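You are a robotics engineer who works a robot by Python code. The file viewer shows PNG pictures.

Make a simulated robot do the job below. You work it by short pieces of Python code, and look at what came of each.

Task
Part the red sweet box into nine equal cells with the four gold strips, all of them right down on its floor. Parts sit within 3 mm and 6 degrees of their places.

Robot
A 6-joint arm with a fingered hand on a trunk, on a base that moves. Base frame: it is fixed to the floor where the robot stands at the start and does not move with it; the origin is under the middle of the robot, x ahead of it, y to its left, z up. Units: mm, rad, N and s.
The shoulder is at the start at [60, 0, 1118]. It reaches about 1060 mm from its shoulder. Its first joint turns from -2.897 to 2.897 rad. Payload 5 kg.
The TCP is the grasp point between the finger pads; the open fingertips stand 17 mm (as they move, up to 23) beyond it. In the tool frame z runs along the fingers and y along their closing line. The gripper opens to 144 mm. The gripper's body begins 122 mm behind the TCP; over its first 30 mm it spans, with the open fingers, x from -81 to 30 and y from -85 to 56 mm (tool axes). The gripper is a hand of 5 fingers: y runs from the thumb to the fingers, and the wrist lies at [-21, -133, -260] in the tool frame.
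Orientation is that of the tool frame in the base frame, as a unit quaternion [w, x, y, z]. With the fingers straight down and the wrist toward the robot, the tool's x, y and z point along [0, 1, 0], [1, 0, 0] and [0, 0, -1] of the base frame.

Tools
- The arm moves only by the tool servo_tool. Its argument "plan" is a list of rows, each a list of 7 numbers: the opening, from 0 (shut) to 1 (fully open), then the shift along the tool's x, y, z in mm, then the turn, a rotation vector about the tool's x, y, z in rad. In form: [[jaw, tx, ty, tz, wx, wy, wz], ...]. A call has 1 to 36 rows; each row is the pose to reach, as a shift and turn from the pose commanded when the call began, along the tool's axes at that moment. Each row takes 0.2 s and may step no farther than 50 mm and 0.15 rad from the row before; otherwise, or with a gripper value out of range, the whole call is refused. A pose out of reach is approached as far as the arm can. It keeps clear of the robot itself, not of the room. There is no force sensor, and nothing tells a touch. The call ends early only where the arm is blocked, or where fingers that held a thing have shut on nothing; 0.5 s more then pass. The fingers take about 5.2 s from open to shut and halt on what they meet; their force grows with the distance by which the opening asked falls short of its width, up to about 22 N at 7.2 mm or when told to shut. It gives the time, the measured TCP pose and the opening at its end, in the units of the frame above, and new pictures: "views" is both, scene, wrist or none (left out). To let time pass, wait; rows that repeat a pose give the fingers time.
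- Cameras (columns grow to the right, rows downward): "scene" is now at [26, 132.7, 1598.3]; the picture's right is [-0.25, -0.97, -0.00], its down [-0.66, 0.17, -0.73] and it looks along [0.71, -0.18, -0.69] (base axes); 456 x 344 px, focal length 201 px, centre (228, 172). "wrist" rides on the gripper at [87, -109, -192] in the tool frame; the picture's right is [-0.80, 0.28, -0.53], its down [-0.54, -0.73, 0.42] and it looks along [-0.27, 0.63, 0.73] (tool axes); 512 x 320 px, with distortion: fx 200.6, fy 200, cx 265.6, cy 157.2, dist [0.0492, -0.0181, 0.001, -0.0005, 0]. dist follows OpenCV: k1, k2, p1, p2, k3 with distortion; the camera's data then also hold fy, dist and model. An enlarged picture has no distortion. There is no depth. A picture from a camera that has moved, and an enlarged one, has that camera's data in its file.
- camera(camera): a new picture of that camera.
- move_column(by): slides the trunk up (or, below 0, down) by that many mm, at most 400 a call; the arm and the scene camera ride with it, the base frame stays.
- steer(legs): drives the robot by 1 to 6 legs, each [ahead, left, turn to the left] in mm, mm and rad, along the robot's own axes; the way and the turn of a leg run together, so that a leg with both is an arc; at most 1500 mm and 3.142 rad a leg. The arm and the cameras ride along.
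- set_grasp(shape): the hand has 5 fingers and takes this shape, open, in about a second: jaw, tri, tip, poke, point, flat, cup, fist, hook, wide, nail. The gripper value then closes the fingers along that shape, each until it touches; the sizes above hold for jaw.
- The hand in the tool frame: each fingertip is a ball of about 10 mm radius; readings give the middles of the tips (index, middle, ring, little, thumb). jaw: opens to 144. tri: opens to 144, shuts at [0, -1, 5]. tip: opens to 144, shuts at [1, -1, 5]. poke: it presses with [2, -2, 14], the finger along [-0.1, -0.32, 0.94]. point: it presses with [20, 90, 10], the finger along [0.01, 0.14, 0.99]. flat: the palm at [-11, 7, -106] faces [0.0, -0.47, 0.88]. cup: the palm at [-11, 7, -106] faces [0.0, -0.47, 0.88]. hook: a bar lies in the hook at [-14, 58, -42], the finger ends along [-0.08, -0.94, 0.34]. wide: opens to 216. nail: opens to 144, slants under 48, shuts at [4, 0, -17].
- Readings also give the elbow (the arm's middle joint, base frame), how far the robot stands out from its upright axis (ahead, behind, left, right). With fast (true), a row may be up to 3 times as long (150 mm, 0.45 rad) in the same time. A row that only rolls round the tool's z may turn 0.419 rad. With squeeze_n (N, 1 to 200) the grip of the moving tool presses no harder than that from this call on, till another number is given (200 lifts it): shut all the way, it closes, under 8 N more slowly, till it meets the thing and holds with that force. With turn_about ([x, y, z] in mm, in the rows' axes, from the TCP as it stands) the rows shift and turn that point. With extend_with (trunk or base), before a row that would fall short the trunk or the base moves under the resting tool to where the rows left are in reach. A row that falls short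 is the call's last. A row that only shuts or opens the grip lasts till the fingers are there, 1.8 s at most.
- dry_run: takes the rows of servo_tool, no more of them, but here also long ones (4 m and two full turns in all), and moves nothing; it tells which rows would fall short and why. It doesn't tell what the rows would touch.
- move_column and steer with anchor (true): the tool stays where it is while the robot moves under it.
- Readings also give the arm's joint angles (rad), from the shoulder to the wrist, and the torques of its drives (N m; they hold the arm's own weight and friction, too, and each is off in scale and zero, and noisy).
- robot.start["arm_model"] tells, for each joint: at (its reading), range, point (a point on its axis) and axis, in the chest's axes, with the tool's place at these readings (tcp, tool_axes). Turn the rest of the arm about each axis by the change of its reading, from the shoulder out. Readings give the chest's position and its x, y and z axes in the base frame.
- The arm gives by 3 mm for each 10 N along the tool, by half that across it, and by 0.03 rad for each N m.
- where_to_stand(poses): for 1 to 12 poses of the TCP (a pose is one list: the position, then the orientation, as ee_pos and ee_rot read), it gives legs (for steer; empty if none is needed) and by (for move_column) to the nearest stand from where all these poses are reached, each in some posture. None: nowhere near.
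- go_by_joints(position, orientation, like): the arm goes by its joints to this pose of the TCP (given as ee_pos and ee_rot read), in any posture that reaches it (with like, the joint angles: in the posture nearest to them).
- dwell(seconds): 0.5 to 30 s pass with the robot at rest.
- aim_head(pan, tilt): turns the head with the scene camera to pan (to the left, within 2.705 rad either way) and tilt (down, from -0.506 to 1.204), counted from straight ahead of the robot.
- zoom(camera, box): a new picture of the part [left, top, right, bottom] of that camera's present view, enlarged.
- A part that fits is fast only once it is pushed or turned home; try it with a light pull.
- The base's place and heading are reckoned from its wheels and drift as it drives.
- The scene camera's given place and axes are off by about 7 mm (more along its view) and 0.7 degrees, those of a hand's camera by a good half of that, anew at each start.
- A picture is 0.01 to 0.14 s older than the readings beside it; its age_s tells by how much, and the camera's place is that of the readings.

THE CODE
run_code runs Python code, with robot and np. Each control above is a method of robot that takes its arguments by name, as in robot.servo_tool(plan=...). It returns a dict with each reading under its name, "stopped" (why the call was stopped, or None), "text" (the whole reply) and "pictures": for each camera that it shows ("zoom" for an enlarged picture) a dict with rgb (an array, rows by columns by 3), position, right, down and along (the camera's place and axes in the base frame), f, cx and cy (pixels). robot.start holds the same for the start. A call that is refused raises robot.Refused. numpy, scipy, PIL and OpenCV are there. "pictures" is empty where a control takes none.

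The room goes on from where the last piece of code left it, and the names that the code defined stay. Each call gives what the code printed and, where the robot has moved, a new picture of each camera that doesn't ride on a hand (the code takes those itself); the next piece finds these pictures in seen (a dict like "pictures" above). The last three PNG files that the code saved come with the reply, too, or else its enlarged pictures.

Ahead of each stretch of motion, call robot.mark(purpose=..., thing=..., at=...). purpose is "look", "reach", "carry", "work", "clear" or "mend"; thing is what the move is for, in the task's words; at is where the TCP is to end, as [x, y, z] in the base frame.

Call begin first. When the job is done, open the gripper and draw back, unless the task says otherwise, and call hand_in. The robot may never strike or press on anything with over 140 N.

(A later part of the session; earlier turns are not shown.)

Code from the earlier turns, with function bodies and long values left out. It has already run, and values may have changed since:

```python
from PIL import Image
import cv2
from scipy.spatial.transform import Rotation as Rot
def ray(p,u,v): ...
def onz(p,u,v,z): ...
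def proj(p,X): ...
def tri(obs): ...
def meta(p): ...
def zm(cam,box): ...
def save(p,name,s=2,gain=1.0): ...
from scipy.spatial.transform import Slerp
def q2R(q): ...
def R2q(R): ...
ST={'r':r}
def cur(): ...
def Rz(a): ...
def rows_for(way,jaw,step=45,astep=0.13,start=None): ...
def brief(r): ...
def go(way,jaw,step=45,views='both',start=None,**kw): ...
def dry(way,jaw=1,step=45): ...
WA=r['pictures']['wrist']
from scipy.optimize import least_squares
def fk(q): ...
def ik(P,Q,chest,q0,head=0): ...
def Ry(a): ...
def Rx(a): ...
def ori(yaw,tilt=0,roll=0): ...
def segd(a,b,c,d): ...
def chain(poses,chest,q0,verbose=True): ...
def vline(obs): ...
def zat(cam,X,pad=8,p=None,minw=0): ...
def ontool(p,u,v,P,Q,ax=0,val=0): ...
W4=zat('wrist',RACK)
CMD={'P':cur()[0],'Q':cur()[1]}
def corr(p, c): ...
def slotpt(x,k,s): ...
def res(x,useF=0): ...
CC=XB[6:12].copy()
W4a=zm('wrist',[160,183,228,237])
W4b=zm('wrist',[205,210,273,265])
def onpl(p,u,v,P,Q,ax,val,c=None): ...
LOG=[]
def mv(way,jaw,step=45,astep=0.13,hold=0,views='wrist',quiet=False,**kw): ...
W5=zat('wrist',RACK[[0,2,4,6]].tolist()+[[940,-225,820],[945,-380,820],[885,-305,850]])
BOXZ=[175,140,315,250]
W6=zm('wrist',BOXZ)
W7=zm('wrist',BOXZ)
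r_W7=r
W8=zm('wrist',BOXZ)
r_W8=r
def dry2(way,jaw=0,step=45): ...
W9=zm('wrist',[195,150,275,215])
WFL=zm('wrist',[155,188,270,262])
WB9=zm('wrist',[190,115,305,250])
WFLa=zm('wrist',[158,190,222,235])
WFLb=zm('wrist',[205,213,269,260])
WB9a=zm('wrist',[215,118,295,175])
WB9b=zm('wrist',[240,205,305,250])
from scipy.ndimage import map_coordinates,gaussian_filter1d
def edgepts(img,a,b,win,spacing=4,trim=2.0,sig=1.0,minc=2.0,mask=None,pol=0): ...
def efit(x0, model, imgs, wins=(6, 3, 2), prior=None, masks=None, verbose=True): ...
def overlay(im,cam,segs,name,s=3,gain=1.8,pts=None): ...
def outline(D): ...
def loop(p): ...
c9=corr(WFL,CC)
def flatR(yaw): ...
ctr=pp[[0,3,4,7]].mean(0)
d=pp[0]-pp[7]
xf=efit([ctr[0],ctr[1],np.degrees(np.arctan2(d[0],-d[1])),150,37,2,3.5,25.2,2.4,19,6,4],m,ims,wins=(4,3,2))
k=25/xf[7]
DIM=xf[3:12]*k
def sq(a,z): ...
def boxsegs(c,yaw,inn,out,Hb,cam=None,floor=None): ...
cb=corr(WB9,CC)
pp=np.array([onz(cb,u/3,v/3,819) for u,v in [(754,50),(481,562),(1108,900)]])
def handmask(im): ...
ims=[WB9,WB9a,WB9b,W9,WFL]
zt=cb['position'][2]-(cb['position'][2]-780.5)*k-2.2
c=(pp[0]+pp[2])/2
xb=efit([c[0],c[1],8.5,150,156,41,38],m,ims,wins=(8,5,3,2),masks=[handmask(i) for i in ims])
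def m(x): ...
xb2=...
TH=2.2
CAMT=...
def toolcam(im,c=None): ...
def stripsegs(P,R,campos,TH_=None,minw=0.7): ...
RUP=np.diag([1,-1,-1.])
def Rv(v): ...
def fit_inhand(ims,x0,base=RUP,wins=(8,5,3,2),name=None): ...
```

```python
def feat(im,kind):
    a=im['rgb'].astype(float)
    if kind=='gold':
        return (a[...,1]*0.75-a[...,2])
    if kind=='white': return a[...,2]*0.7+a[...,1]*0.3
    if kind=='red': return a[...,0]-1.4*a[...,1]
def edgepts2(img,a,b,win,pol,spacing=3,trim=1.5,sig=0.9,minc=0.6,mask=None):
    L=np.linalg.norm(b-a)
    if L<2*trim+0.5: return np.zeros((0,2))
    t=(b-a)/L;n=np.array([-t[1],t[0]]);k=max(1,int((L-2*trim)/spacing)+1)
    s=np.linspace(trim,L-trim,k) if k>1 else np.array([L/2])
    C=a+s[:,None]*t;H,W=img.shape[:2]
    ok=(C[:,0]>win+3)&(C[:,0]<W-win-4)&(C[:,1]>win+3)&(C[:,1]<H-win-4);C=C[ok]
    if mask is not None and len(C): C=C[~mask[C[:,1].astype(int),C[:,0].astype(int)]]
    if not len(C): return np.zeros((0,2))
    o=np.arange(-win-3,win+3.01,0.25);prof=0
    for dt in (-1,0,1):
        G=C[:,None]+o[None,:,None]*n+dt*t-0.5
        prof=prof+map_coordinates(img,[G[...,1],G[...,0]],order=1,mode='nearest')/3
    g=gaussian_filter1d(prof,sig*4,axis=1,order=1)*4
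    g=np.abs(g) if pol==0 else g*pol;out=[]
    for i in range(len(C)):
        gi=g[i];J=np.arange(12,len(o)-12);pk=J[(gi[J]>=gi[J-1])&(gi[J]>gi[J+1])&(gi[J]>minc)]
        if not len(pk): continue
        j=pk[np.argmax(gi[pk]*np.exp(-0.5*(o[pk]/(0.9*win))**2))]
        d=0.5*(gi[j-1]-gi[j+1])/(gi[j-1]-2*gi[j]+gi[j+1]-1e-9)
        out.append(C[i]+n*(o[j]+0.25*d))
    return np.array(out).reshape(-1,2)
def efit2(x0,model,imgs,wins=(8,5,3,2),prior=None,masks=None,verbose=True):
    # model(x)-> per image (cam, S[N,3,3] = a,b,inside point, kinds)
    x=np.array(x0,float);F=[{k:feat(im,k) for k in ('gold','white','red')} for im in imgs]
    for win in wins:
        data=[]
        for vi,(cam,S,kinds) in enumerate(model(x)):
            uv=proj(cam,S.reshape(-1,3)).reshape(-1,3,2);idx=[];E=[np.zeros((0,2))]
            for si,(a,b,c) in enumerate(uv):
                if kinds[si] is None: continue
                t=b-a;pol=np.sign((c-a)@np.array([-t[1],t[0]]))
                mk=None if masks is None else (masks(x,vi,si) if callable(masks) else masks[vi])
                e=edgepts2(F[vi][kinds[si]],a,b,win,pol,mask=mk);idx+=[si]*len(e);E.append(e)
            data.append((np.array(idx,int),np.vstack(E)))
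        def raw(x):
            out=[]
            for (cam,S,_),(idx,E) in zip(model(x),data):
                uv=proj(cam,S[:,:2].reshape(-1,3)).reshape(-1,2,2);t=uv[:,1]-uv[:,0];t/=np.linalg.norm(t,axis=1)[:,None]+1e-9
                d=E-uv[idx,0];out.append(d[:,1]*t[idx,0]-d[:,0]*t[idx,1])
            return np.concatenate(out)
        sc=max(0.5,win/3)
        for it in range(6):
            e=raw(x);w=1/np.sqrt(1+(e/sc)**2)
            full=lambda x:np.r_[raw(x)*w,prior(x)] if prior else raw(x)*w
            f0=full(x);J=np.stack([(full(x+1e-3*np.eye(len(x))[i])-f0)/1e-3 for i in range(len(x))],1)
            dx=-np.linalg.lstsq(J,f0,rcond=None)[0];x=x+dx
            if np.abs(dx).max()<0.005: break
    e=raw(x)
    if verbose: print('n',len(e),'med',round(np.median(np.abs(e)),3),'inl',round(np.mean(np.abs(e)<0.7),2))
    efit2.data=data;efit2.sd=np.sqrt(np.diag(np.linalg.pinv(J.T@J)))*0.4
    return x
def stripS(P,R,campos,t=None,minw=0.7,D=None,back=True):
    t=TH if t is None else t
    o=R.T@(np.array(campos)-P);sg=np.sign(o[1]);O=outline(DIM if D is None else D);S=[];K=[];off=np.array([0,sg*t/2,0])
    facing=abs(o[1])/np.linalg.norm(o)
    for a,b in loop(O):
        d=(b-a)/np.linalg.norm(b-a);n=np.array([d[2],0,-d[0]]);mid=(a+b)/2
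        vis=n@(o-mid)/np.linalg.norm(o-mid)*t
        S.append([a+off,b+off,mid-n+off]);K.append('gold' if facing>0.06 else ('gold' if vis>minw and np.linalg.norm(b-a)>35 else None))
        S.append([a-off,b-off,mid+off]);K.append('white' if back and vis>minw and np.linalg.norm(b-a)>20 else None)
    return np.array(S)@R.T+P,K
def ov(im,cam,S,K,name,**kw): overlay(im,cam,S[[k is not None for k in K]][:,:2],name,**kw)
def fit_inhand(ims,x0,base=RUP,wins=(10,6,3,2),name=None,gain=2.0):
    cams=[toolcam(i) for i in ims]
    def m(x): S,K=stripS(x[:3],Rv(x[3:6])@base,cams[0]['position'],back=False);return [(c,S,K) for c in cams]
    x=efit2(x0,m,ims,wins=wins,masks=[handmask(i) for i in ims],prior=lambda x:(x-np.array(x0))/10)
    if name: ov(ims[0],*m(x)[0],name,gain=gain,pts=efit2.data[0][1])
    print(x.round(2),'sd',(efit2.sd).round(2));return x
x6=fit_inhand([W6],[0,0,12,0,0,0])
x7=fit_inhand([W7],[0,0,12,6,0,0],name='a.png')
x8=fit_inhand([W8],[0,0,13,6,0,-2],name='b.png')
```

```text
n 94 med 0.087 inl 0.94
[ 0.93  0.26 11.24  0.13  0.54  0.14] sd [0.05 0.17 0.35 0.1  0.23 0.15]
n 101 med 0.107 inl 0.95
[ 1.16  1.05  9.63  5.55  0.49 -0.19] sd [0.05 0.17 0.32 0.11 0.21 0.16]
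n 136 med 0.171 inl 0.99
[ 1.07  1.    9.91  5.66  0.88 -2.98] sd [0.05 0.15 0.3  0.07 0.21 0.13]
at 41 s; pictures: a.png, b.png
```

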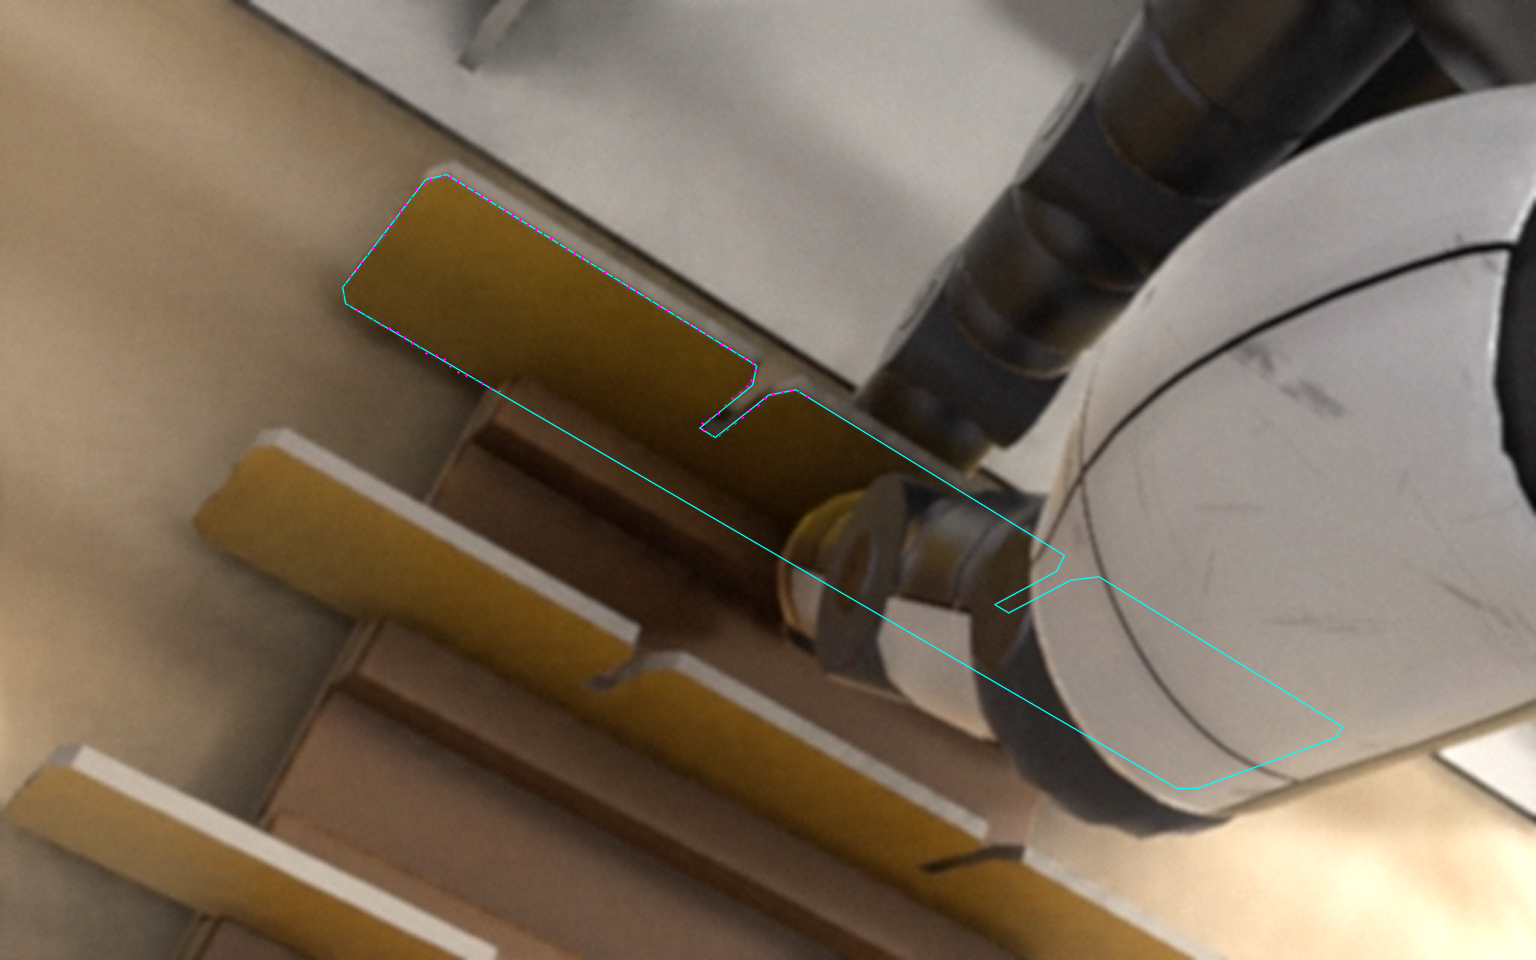

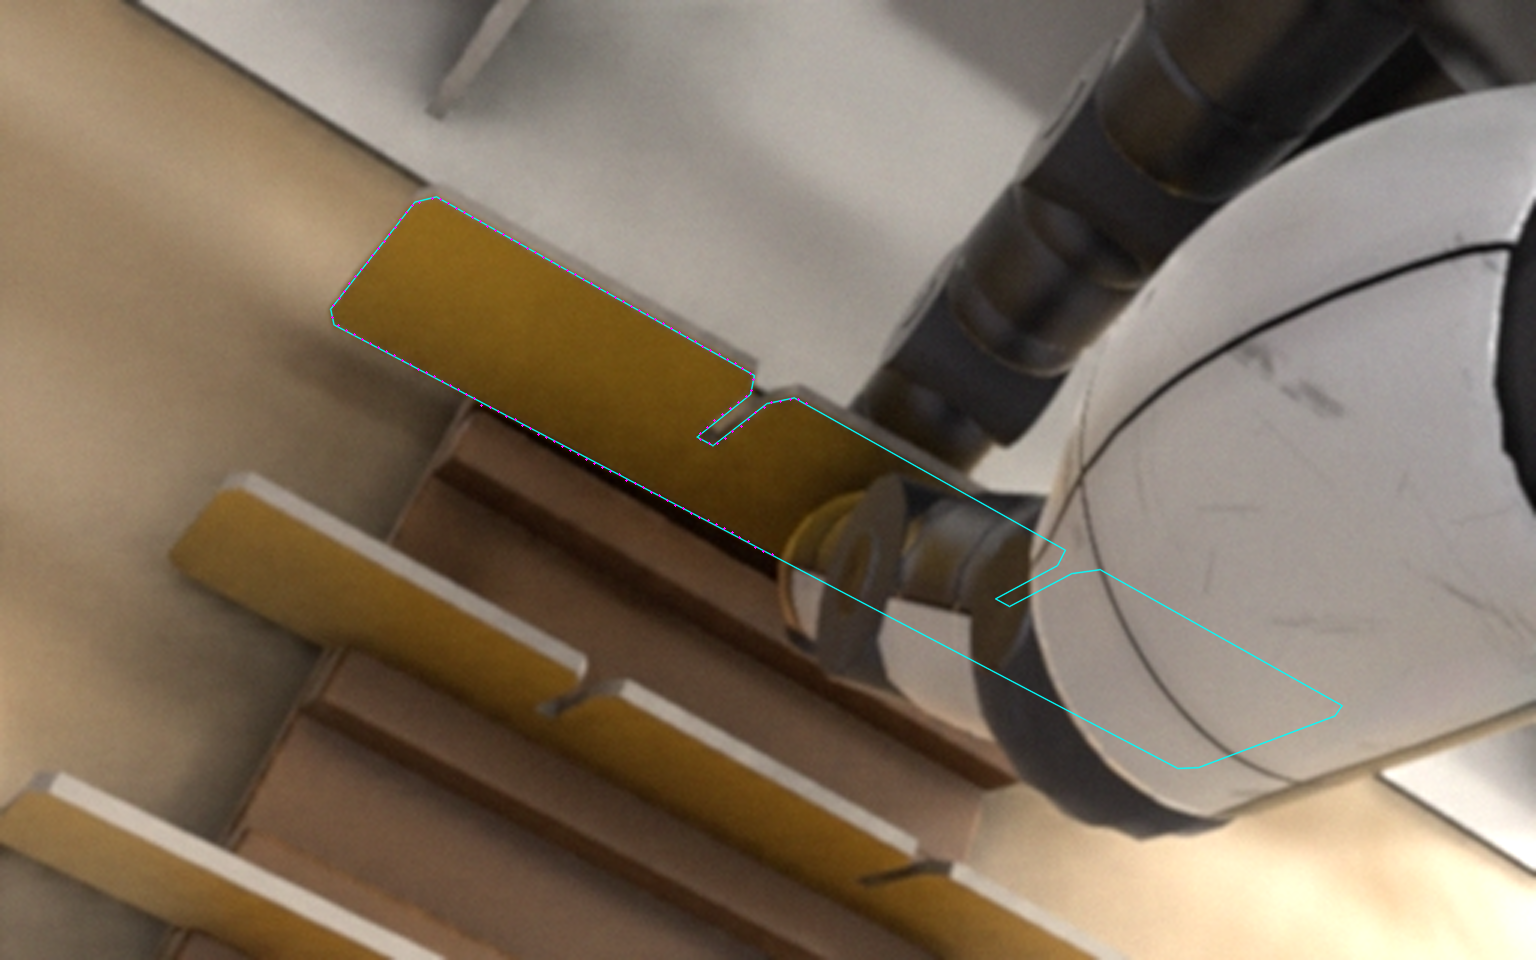

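```python
for _,_,rr in LOG: print(rr['clock'],rr['opening'],rr['fingertips'])
print(r_W7['text'][:300]);print(r_W8['text'][-400:])
for a,b in [(W7,W8)]:
    for nm,(x0,y0,x1,y1) in dict(thumb=(270,170,330,225),index=(305,70,350,130)).items():
        A=cv2.cvtColor(a['rgb'],cv2.COLOR_RGB2GRAY).astype(np.float32)[y0:y1,x0:x1];B=cv2.cvtColor(b['rgb'],cv2.COLOR_RGB2GRAY).astype(np.float32)[y0:y1,x0:x1]
        print(nm,cv2.findTransformECC(A,B,np.eye(2,3,dtype=np.float32),cv2.MOTION_TRANSLATION)[1][:,2])
W9z=zm('wrist',BOXZ);save(W9z,'a.png',3,2.2)
```

```text
34.5 9.3 [[0.9, 16.0, 6.0], [-12.2, -5.0, -66.8], [-35.2, -9.9, -78.1], [-52.3, -12.3, -87.3], [-0.9, -18.0, 4.6]]
35.7 9.3 [[0.9, 16.0, 6.0], [-12.2, -5.0, -66.8], [-35.2, -9.9, -78.1], [-52.3, -12.3, -87.3], [-0.9, -18.0, 4.6]]
36.8 0.1 [[2.4, 7.7, 6.7], [-11.9, -6.2, -73.1], [-35.4, -10.1, -83.9], [-51.7, -11.0, -91.9], [0.0, -9.8, 3.5]]
38.0 0.1 [[2.4, 7.7, 6.7], [-11.5, -2.0, -83.1], [-35.2, -7.0, -92.1], [-53.0, -6.5, -100.0], [0.0, -9.8, 3.5]]
41.1 0.1 [[2.0, 6.6, 5.5], [-11.5, -2.0, -83.1], [-35.3, -5.1, -93.5], [-53.0, -6.5, -100.0], [-1.1, -9.0, 4.4]]
clock: 36.8
ee_pos: [901.6, -303.1, 811.6]
ee_rot: [0.0, 0.728, -0.685, 0.0]
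opening: 0.1
shape: tip
fingertips: [[2.4, 7.7, 6.7], [-11.9, -6.2, -73.1], [-35.4, -10.1, -83.9], [-51.7, -11.0, -91.9], [0.0, -9.8, 3.5]]
joint angles: [0.272, 0.953, 0.0, 1.452, -0.686, 1.621, 2.431]
joint torques: [-3.2
.0, -9.82, -0.7, 1.66, 0.12]
elbow: [729.9, -188.9, 1362.9]
joints allow a turn about the tool's z of: [1.047, -2.443]
trunk travel left (down, up): [-587.0, 3.0]
robot x, y, heading: [382.9, -108.2, 0.01]
stands out: [720.0, 319.0, 319.0, 319.0]
chest position: [379.2, -110.2, 1178.1]
chest axes: [[1.0, 0.0017, -0.0014], [-0.0017, 1.0, 0.0001], [0.0014, -0.0001, 1.0]]
head pan, tilt: [0.002, 0.7]
thumb [0.131 0.41 ]
index [ 0.302 -0.996]
at 41 s; pictures: a.png
```

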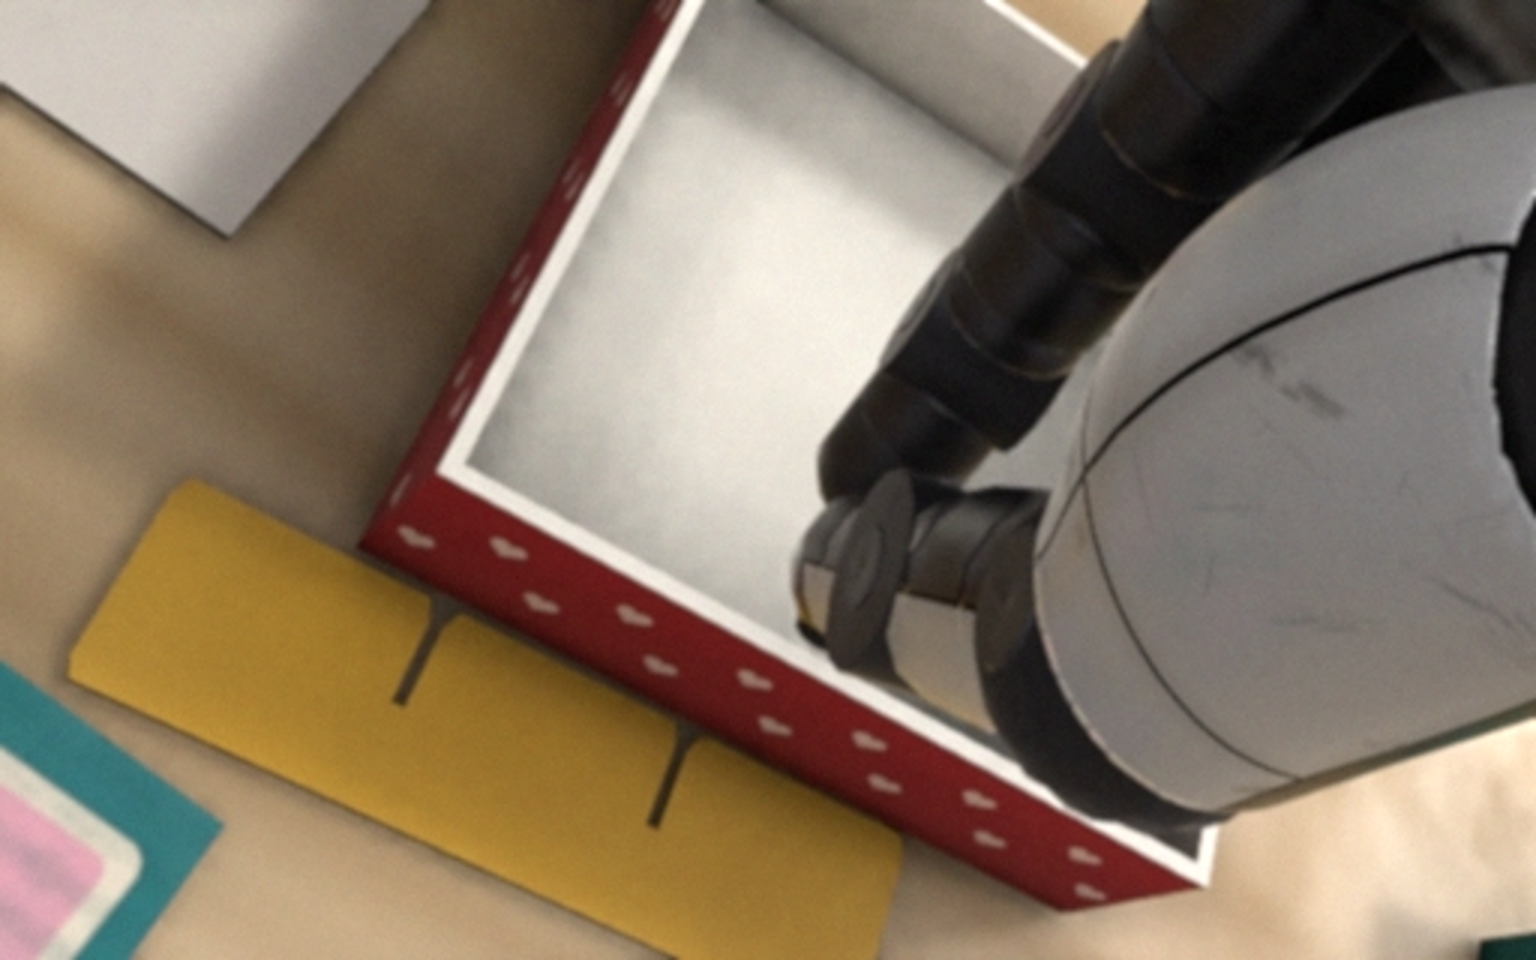

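```python
S1POSE=xf[:3].copy()
robot.mark(purpose='reach',thing='second gold strip',at=[937,-303,808])
r=robot.set_grasp(shape='tri');ST['r']=r;print(r['fingertips'],r['ee_pos'])
way=[([935,-20,900],ori(-174)),([940,-220,895],ori(-176.6)),([937,-302.6,848],ori(-176.6))]
r=mv(way,0.09,step=19);print(r['fingertips'])
W10=zm('wrist',[165,150,305,280]);r_W10=r;save(W10,'a.png',3,2.2)
```

```text
[[7.8, 73.2, 7.0], [-13.0, 76.7, 6.5], [-35.3, -10.0, -83.3], [-51.7, -12.1, -90.8], [1.3, -77.4, 5.2]] [878.6, 49.0, 891.6]
t 47.7 rows 22 pos [936.6, -301.0, 850.9] dP [-0.4  1.6  2.9] dR [ 0.08 -0.08  0.33] open 13.7 stopped None
  idx [12.2, 15.9, 5.0] thumb [0.4, -17.8, 3.5] q [0.253, 0.96, 0.0, 1.319, -0.745, 1.789, 2.346] tq [-3.23, -33.72, 1.16, -10.64, -0.58, 1.38, 0.29]
[[12.2, 15.9, 5.0], [-12.0, 16.2, 6.0], [-35.2, -9.6, -77.9], [-52.8, -10.6, -87.7], [0.4, -17.8, 3.5]]
at 48 s; pictures: scene, a.png
```

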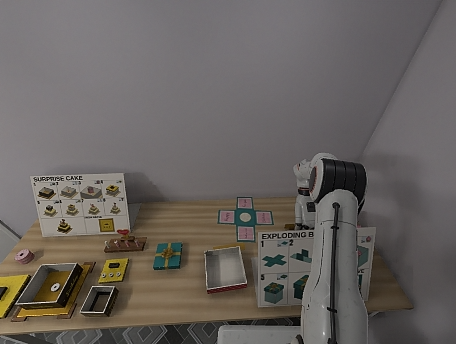

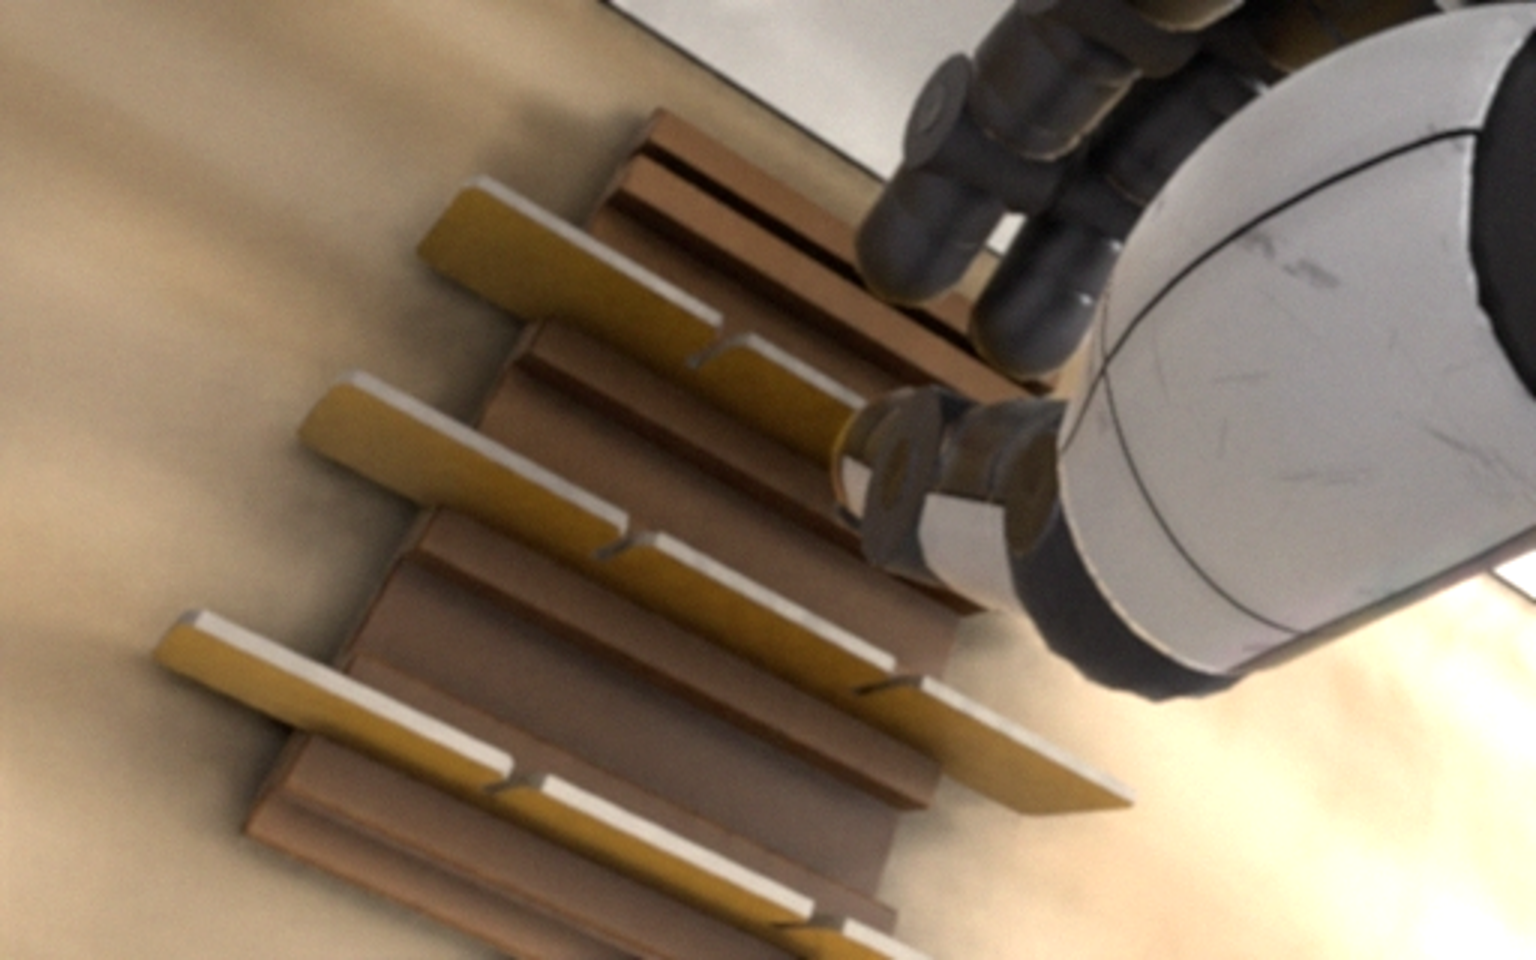

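```python
def handmask(im,poly=None):
    poly=np.array(poly or [(640,195),(535,285),(482,368),(490,425),(530,460),(585,485),(640,470),(725,455),(800,560),(900,640),(1024,640),(1024,340),(700,190)])/2.
    pts=[];K=np.array([[200.6,0,265.6],[0,200,157.2],[0,0,1]])
    for a,b in zip(poly,np.roll(poly,-1,0)):
        for t in np.linspace(0,1,5)[:-1]:
            u,v=a+(b-a)*t
            x,y=cv2.undistortPoints(np.array([[[u,v]]]),K,np.array(WA['dist'],float))[0,0]
            pts.append((im['cx']+im['f']*x,im['cy']+im['f']*y))
    M=np.zeros(im['rgb'].shape[:2],np.uint8);cv2.fillPoly(M,[np.array(pts).astype(np.int32)],1);return M>0
def fit_rack(ims,x0,ks,name=None,wins=(10,6,3,2)):
    cams=[toolcam(i) for i in ims]
    def m(x):
        R=Rv(x[3:6]);SS=[stripS(x[:3]+R@[0,-k*x[6],0],R@RUP,cams[0]['position'],t=x[7]) for k in ks]
        S=np.concatenate([s[0] for s in SS]);K=sum([s[1] for s in SS],[]);return [(c,S,K) for c in cams]
    x0=np.r_[x0,36,2.2]
    x=efit2(x0,m,ims,wins=wins,masks=[handmask(i) for i in ims],prior=lambda x:(x-x0)/np.r_[[10]*6,0.5,0.2])
    if name: ov(ims[0],*m(x)[0],name,gain=2,pts=efit2.data[0][1])
    print(x.round(2),'sd',efit2.sd.round(2));return x
x10=fit_rack([W10],[1,0,49,0,0,0],[0,1,2],'a.png')
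x5=fit_rack([W5],[1,0,42,0,0,0],[0,1,2])
x4=fit_rack([W4,W4a,W4b],[5,4,118,0,0,0],[0,1,2])
x6=fit_rack([W6],[1,0,11,0,0,0],[0,1,2])
```

```text
n 597 med 0.123 inl 0.93
[ 1.45 -0.16 48.81 -0.26  0.22  0.32 36.05  2.4 ] sd [0.05 0.1  0.2  0.04 0.1  0.03 0.04 0.02]
n 673 med 0.111 inl 0.95
[ 0.29 -1.54 41.09  0.02  0.12  0.26 36.11  2.33] sd [0.04 0.07 0.16 0.03 0.07 0.02 0.03 0.01]
n 1817 med 0.239 inl 0.83
[  5.69   2.91 116.54  -1.06   0.2   -0.13  35.78   2.22] sd [0.02 0.03 0.09 0.02 0.04 0.01 0.01 0.01]
n 526 med 0.142 inl 0.87
[ 0.96  0.16 10.84  0.16  0.17  0.31 36.09  2.29] sd [0.04 0.08 0.14 0.04 0.08 0.03 0.03 0.01]
at 48 s; pictures: a.png
```

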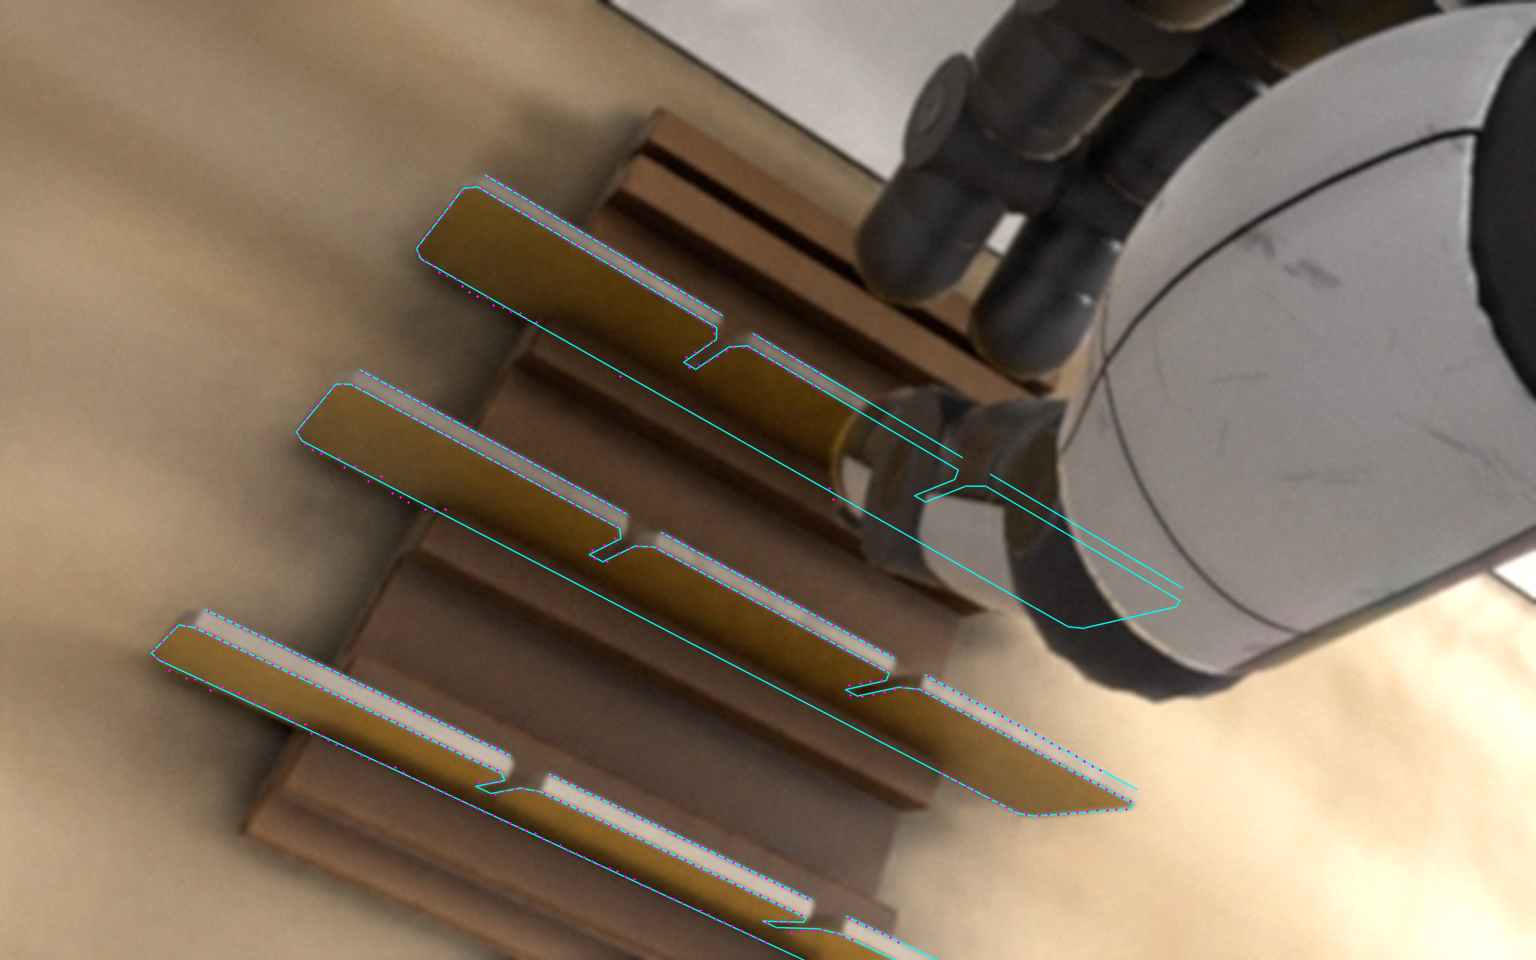

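```python
TH=2.3
def tl(dx,dy,dz,rv=(0,0,0)): return (CMD['P']+CMD['Q']@np.array([dx,dy,dz],float),CMD['Q']@Rv(rv))
a=tl(1.2,-0.6,20);b=tl(1.2,-0.6,39.3)
r=mv([(*a,20),(*b,7)],0.09)
r=mv([tl(0,0,0)],0.0,hold=2,squeeze_n=8)
HZ=[195,150,275,215]
h1=zm('wrist',HZ);xh=fit_inhand([h1],[0.3,0.8,9,3,0.5,0],wins=(14,8,4,2))
r=mv([tl(0,0,-3)],0.0,hold=0)
h2=zm('wrist',HZ);xh=fit_inhand([h2],xh,wins=(14,8,4,2))
r=robot.dwell(seconds=3.5);ST['r']=r;print(r['fingertips'],r['opening'])
h3=zm('wrist',HZ);xh=fit_inhand([h3],xh,wins=(14,8,4,2),name='a.png')
```

```text
t 49.0 rows 5 pos [939.7, -304.7, 810.4] dP [ 2.  -0.9  1.7] dR [ 0.08 -0.08  0.25] open 13.8 stopped None
  idx [12.2, 15.9, 5.0] thumb [0.4, -17.8, 3.5] q [0.255, 1.045, 0.0, 1.274, -0.723, 1.737, 2.375] tq [-3.88, -34.55, 1.28, -10.31, -0.44, 1.43, 0.15]
t 50.9 rows 3 pos [938.2, -303.8, 811.3] dP [ 0.5 -0.   2.6] dR [-0.17  0.16  0.09] open 4.2 stopped None
  idx [12.8, 9.8, 6.0] thumb [1.7, -8.8, 2.7] q [0.255, 1.044, 0.0, 1.272, -0.726, 1.744, 2.375] tq [-3.98, -33.01, 0.88, -12.09, -0.46, 0.48, 0.0]
n 135 med 0.061 inl 0.97
[-0.47  3.02  9.43  4.94 -0.34 -0.59] sd [0.03 0.13 0.24 0.06 0.11 0.08]
t 51.6 rows 1 pos [938.4, -303.9, 811.8] dP [ 0.7 -0.1  0.1] dR [ 0.08 -0.08  0.25] open 4.2 stopped None
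  idx [12.4, 9.4, 5.5] thumb [0.1, -9.7, 3.0] q [0.255, 1.038, 0.0, 1.281, -0.723, 1.737, 2.375] tq [-2.97, -35.83, 0.96, -11.28, -0.6, 1.27, 0.11]
n 135 med 0.083 inl 0.99
[-0.78  2.94  9.2   4.41 -1.44 -0.37] sd [0.02 0.13 0.24 0.06 0.11 0.08]
[[12.9, 8.7, 6.0], [-11.7, 12.1, 2.8], [-35.9, -6.1, -92.6], [-52.9, -8.0, -100.4], [0.0, -9.1, 3.8]] 2.0
n 83 med 0.535 inl 0.55
[-0.1   3.7   4.36  0.87 -1.12 -4.36] sd [0.03 0.19 0.36 0.08 0.12 0.09]
at 55 s; pictures: scene, a.png
```

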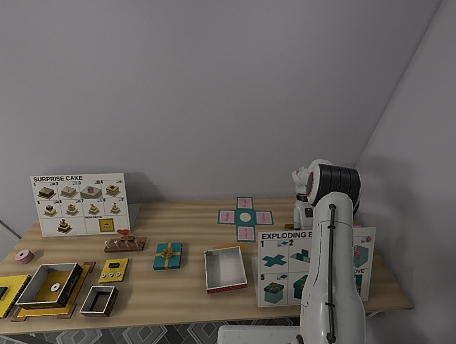

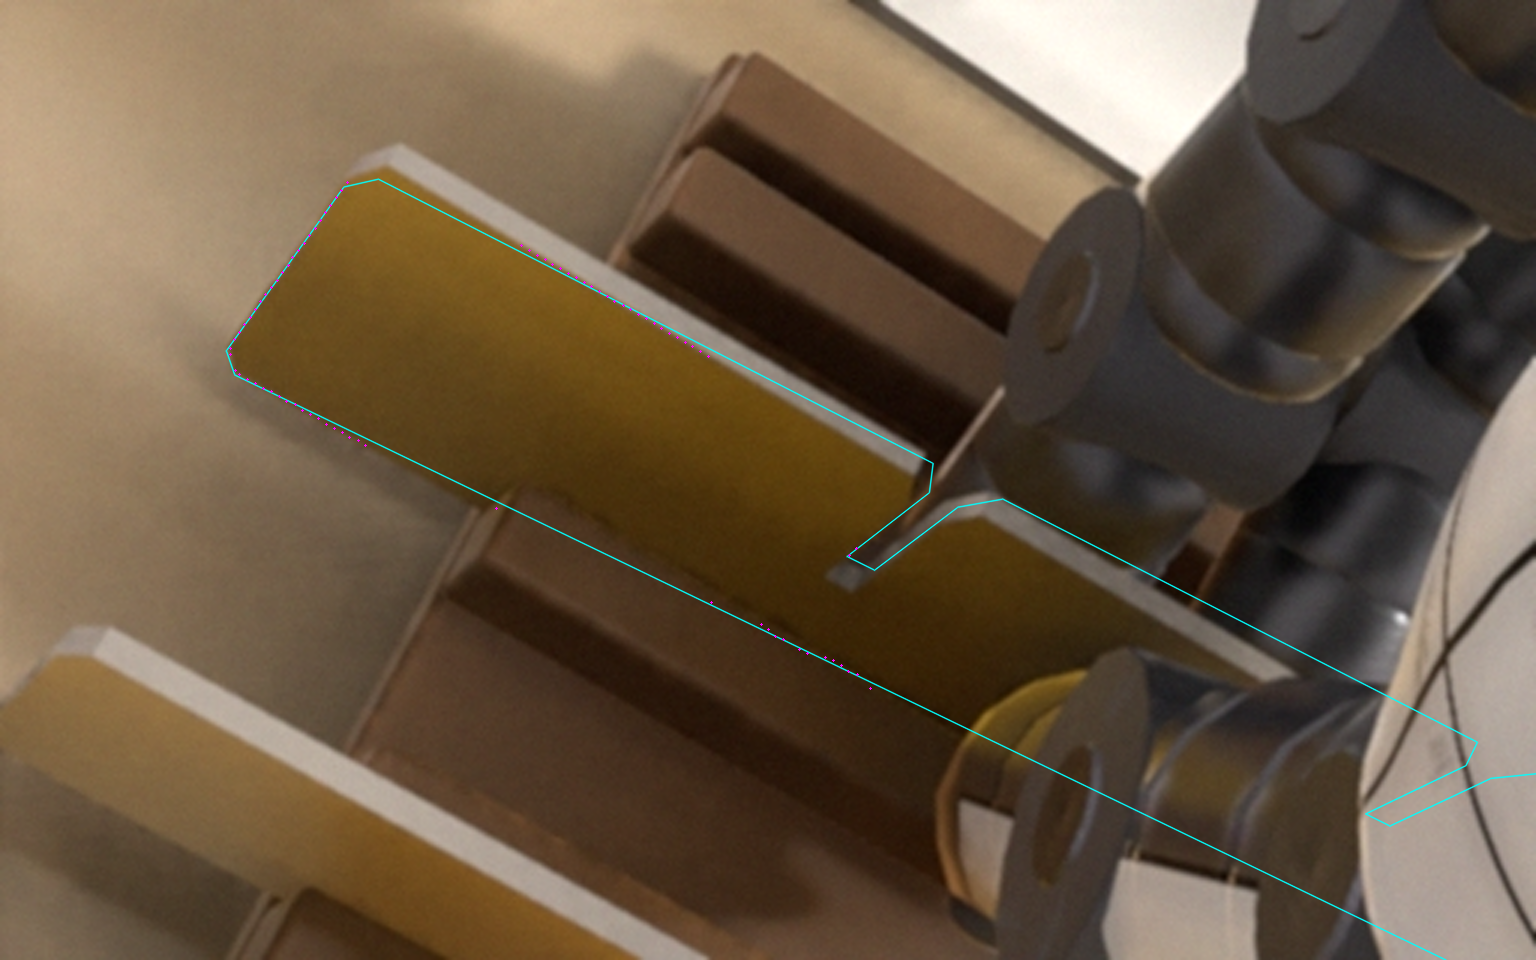

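```python
import io,contextlib
def score(im,cam,S,K,mask):
    F=cv2.GaussianBlur(feat(im,'gold'),(0,0),1.5)
    uv=proj(cam,S.reshape(-1,3)).reshape(-1,3,2);tot=0
    for (a,b,c),k in zip(uv,K):
        if k!='gold': continue
        L=np.linalg.norm(b-a)
        if L<3: continue
        t=(b-a)/L;n=np.array([-t[1],t[0]]);n*=np.sign((c-a)@n);C=a+np.arange(1,L,2)[:,None]*t
        ok=(C[:,0]>3)&(C[:,0]<F.shape[1]-4)&(C[:,1]>3)&(C[:,1]<F.shape[0]-4);C=C[ok]
        if mask is not None: C=C[~mask[C[:,1].astype(int),C[:,0].astype(int)]]
        A=C+1.2*n-.5;B=C-1.2*n-.5
        tot+=np.clip(map_coordinates(F,[A[:,1],A[:,0]],order=1)-map_coordinates(F,[B[:,1],B[:,0]],order=1),-5,20).sum()
    return tot
def fit_ih(ims,x0,base=RUP,name=None,n=10,spread=(1.5,1.5,3,4,3,2),gain=2.0):
    rng=np.random.default_rng(0);best=None;cam=toolcam(ims[0]);mk=handmask(ims[0])
    for i in range(n):
        xi=np.array(x0,float)+(rng.normal(size=6)*spread if i else 0)
        try:
            with contextlib.redirect_stdout(io.StringIO()): x=fit_inhand(ims,xi,base,wins=(16,10,6,3,2))
        except Exception as e: continue
        sc=score(ims[0],cam,*stripS(x[:3],Rv(x[3:6])@base,cam['position']),mk)
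        if best is None or sc>best[0]: best=(sc,x)
    return fit_inhand(ims,best[1],base,wins=(3,2),name=name,gain=gain)
xh=fit_ih([h3],[-0.8,2.5,11,2,-1,0],name='a.png')
save(np.vstack([h1['rgb'],h2['rgb'],h3['rgb']]),'b.png',1.5,2)
for _,_,rr in LOG[-3:]: print(rr['clock'],rr['opening'],rr['fingertips'])
```

```text
n 133 med 0.078 inl 0.98
[-0.67  2.26  9.57  3.3  -0.8  -0.61] sd [0.03 0.12 0.23 0.06 0.11 0.08]
49.0 13.8 [[12.2, 15.9, 5.0], [-12.2, 16.9, 5.7], [-35.2, -9.6, -77.9], [-52.8, -10.6, -87.7], [0.4, -17.8, 3.5]]
50.9 4.2 [[12.8, 9.8, 6.0], [-12.3, 13.8, 5.2], [-35.8, -10.7, -89.0], [-51.4, -9.1, -97.3], [1.7, -8.8, 2.7]]
51.6 4.2 [[12.4, 9.4, 5.5], [-11.7, 12.1, 2.8], [-35.7, -6.1, -93.5], [-52.0, -9.1, -99.9], [0.1, -9.7, 3.0]]
at 55 s; pictures: a.png, b.png
```

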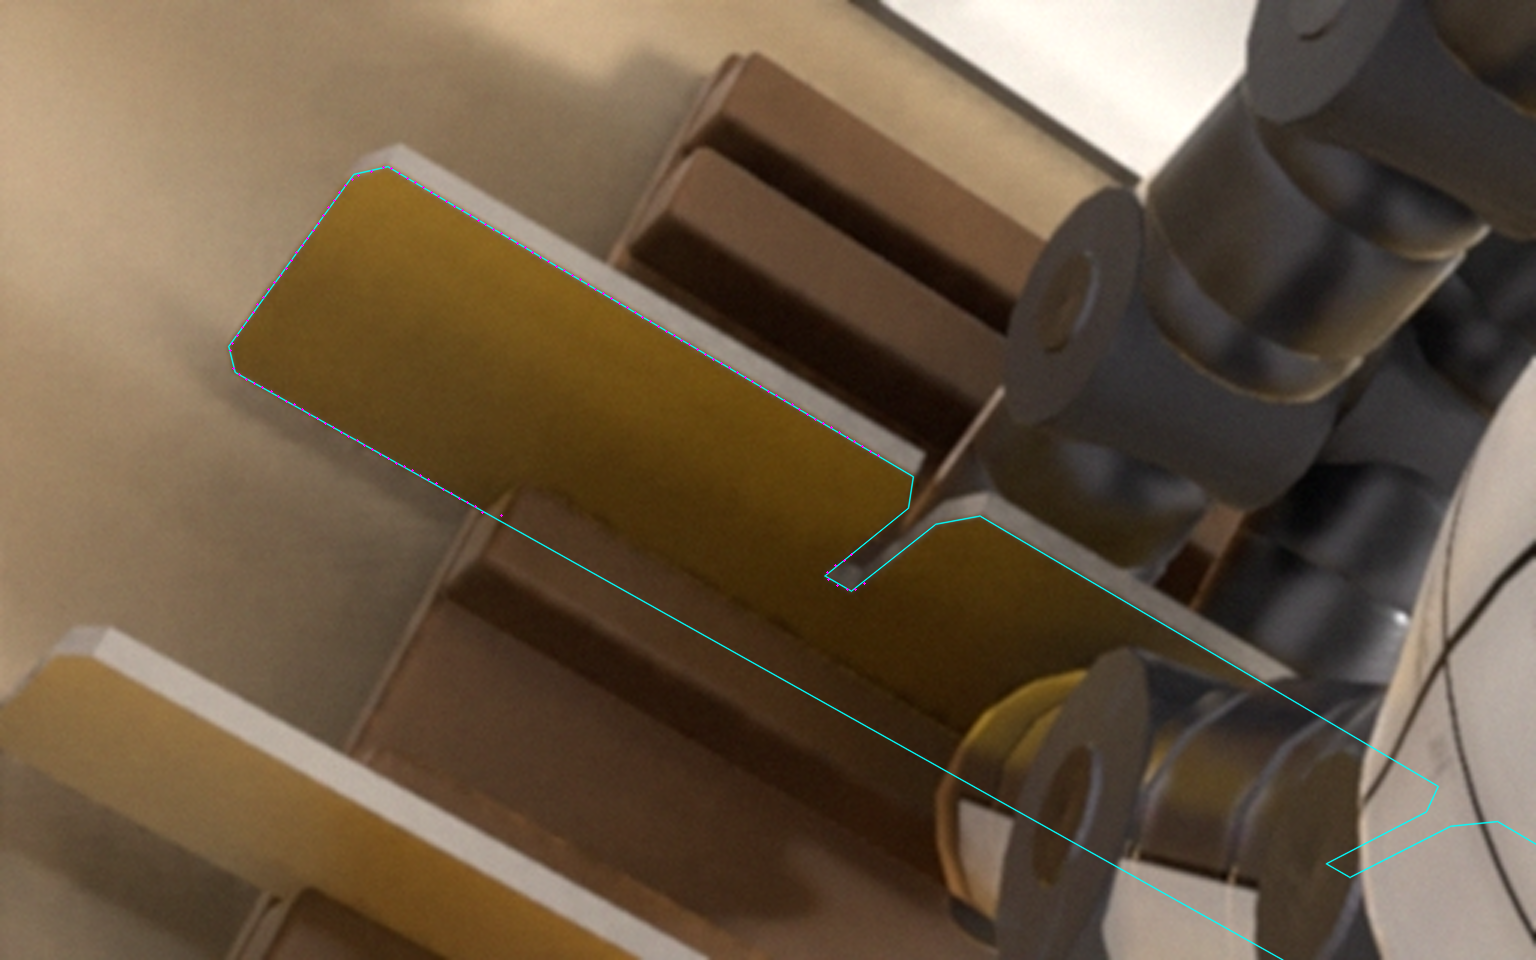

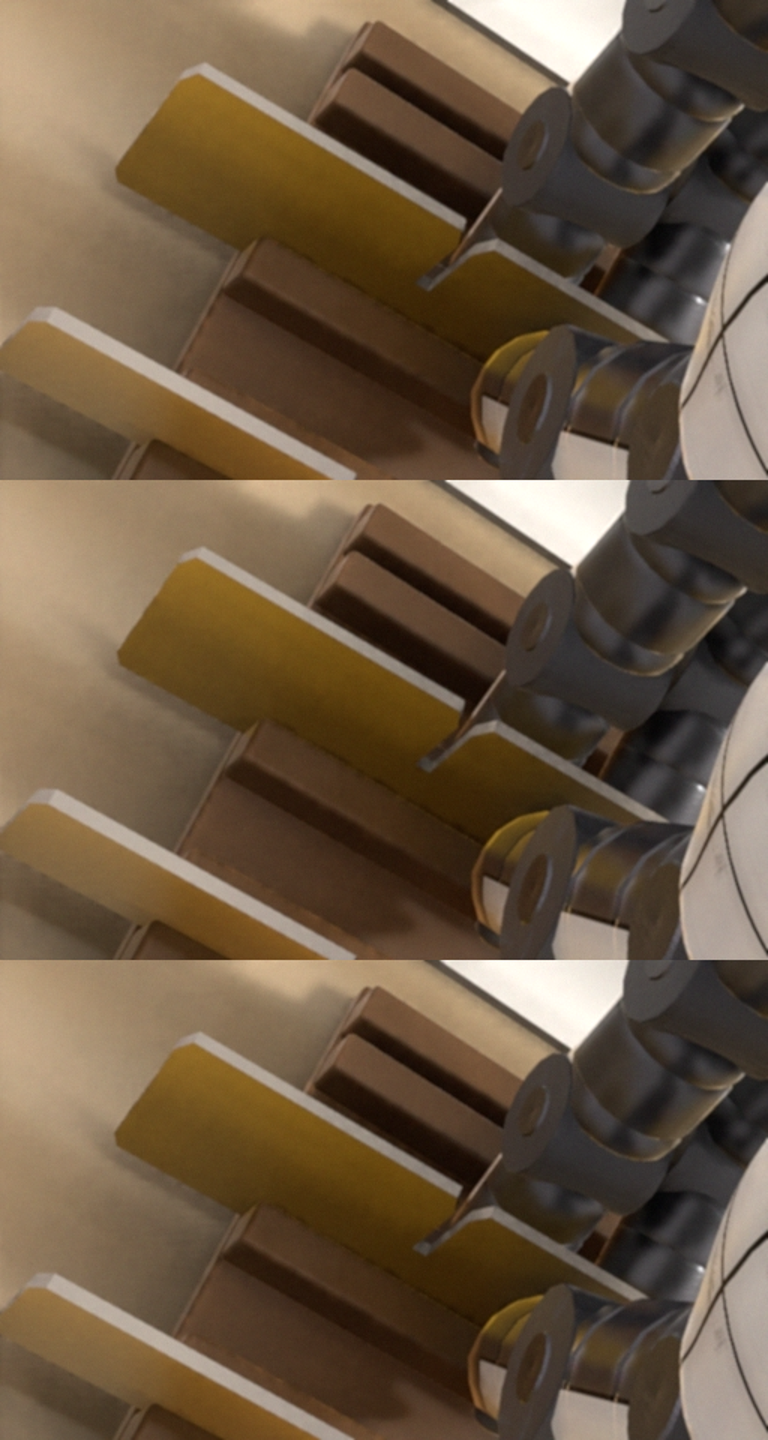

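```python
def smooth(way,vmax=25,acc=6,amax=0.1):
    # rounded path with gentle start and stop -> list of row poses
    P=[CMD['P']]+[np.array(w[0],float) for w in way];Q=[CMD['Q']]+[w[1] for w in way]
    d=[max(np.linalg.norm(P[i+1]-P[i]),np.linalg.norm(Rot.from_matrix(Q[i].T@Q[i+1]).as_rotvec())/amax*vmax,1e-3) for i in range(len(way))]
    s=np.r_[0,np.cumsum(d)];L=s[-1];n=1
    while True:
        v=np.minimum(vmax,acc*np.minimum(np.arange(1,n+1),np.arange(n,0,-1)))
        if v.sum()>=L: break
        n+=1
    u=np.minimum(np.cumsum(v)*L/v.sum(),L);sl=Slerp(s,Rot.from_matrix(Q));P=np.array(P)
    X=np.stack([np.interp(u,s,P[:,i]) for i in range(3)],1)
    if len(way)>1 and n>4:
        Y=np.vstack([P[0],X]);Y[1:-1]=0.25*Y[:-2]+0.5*Y[1:-1]+0.25*Y[2:];X=Y[1:]
    return [(X[i],sl(u[i]).as_matrix(),49) for i in range(n)]
robot.mark(purpose='carry',thing='second gold strip',at=[771,65,810])
r=mv(smooth([(CMD['P']+[0,0,30],CMD['Q']),(CMD['P']+[-2,25,58],CMD['Q'])],vmax=14,acc=4),0.0);print(r['fingertips'])
h4=zm('wrist',HZ);xh=fit_ih([h4],xh,name='a.png')
```

```text
t 57.2 rows 8 pos [936.8, -277.2, 871.5] dP [1.1 1.6 1.8] dR [ 0.08 -0.08  0.33] open 1.5 stopped None
  idx [11.6, 7.9, 6.1] thumb [-0.4, -9.7, 3.8] q [0.216, 0.909, 0.0, 1.354, -0.737, 1.815, 2.358] tq [-2.95, -33.02, 0.99, -11.26, -0.66, 1.69, 0.17]
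[[11.6, 7.9, 6.1], [-13.0, 12.4, 4.1], [-35.9, -6.1, -92.6], [-52.9, -8.0, -100.4], [-0.4, -9.7, 3.8]]
n 142 med 0.098 inl 0.95
[ 16.88  23.64  48.32  35.45  28.02 -33.78] sd [0.21 0.25 0.43 0.26 0.23 0.11]
at 57 s; pictures: scene, a.png
```

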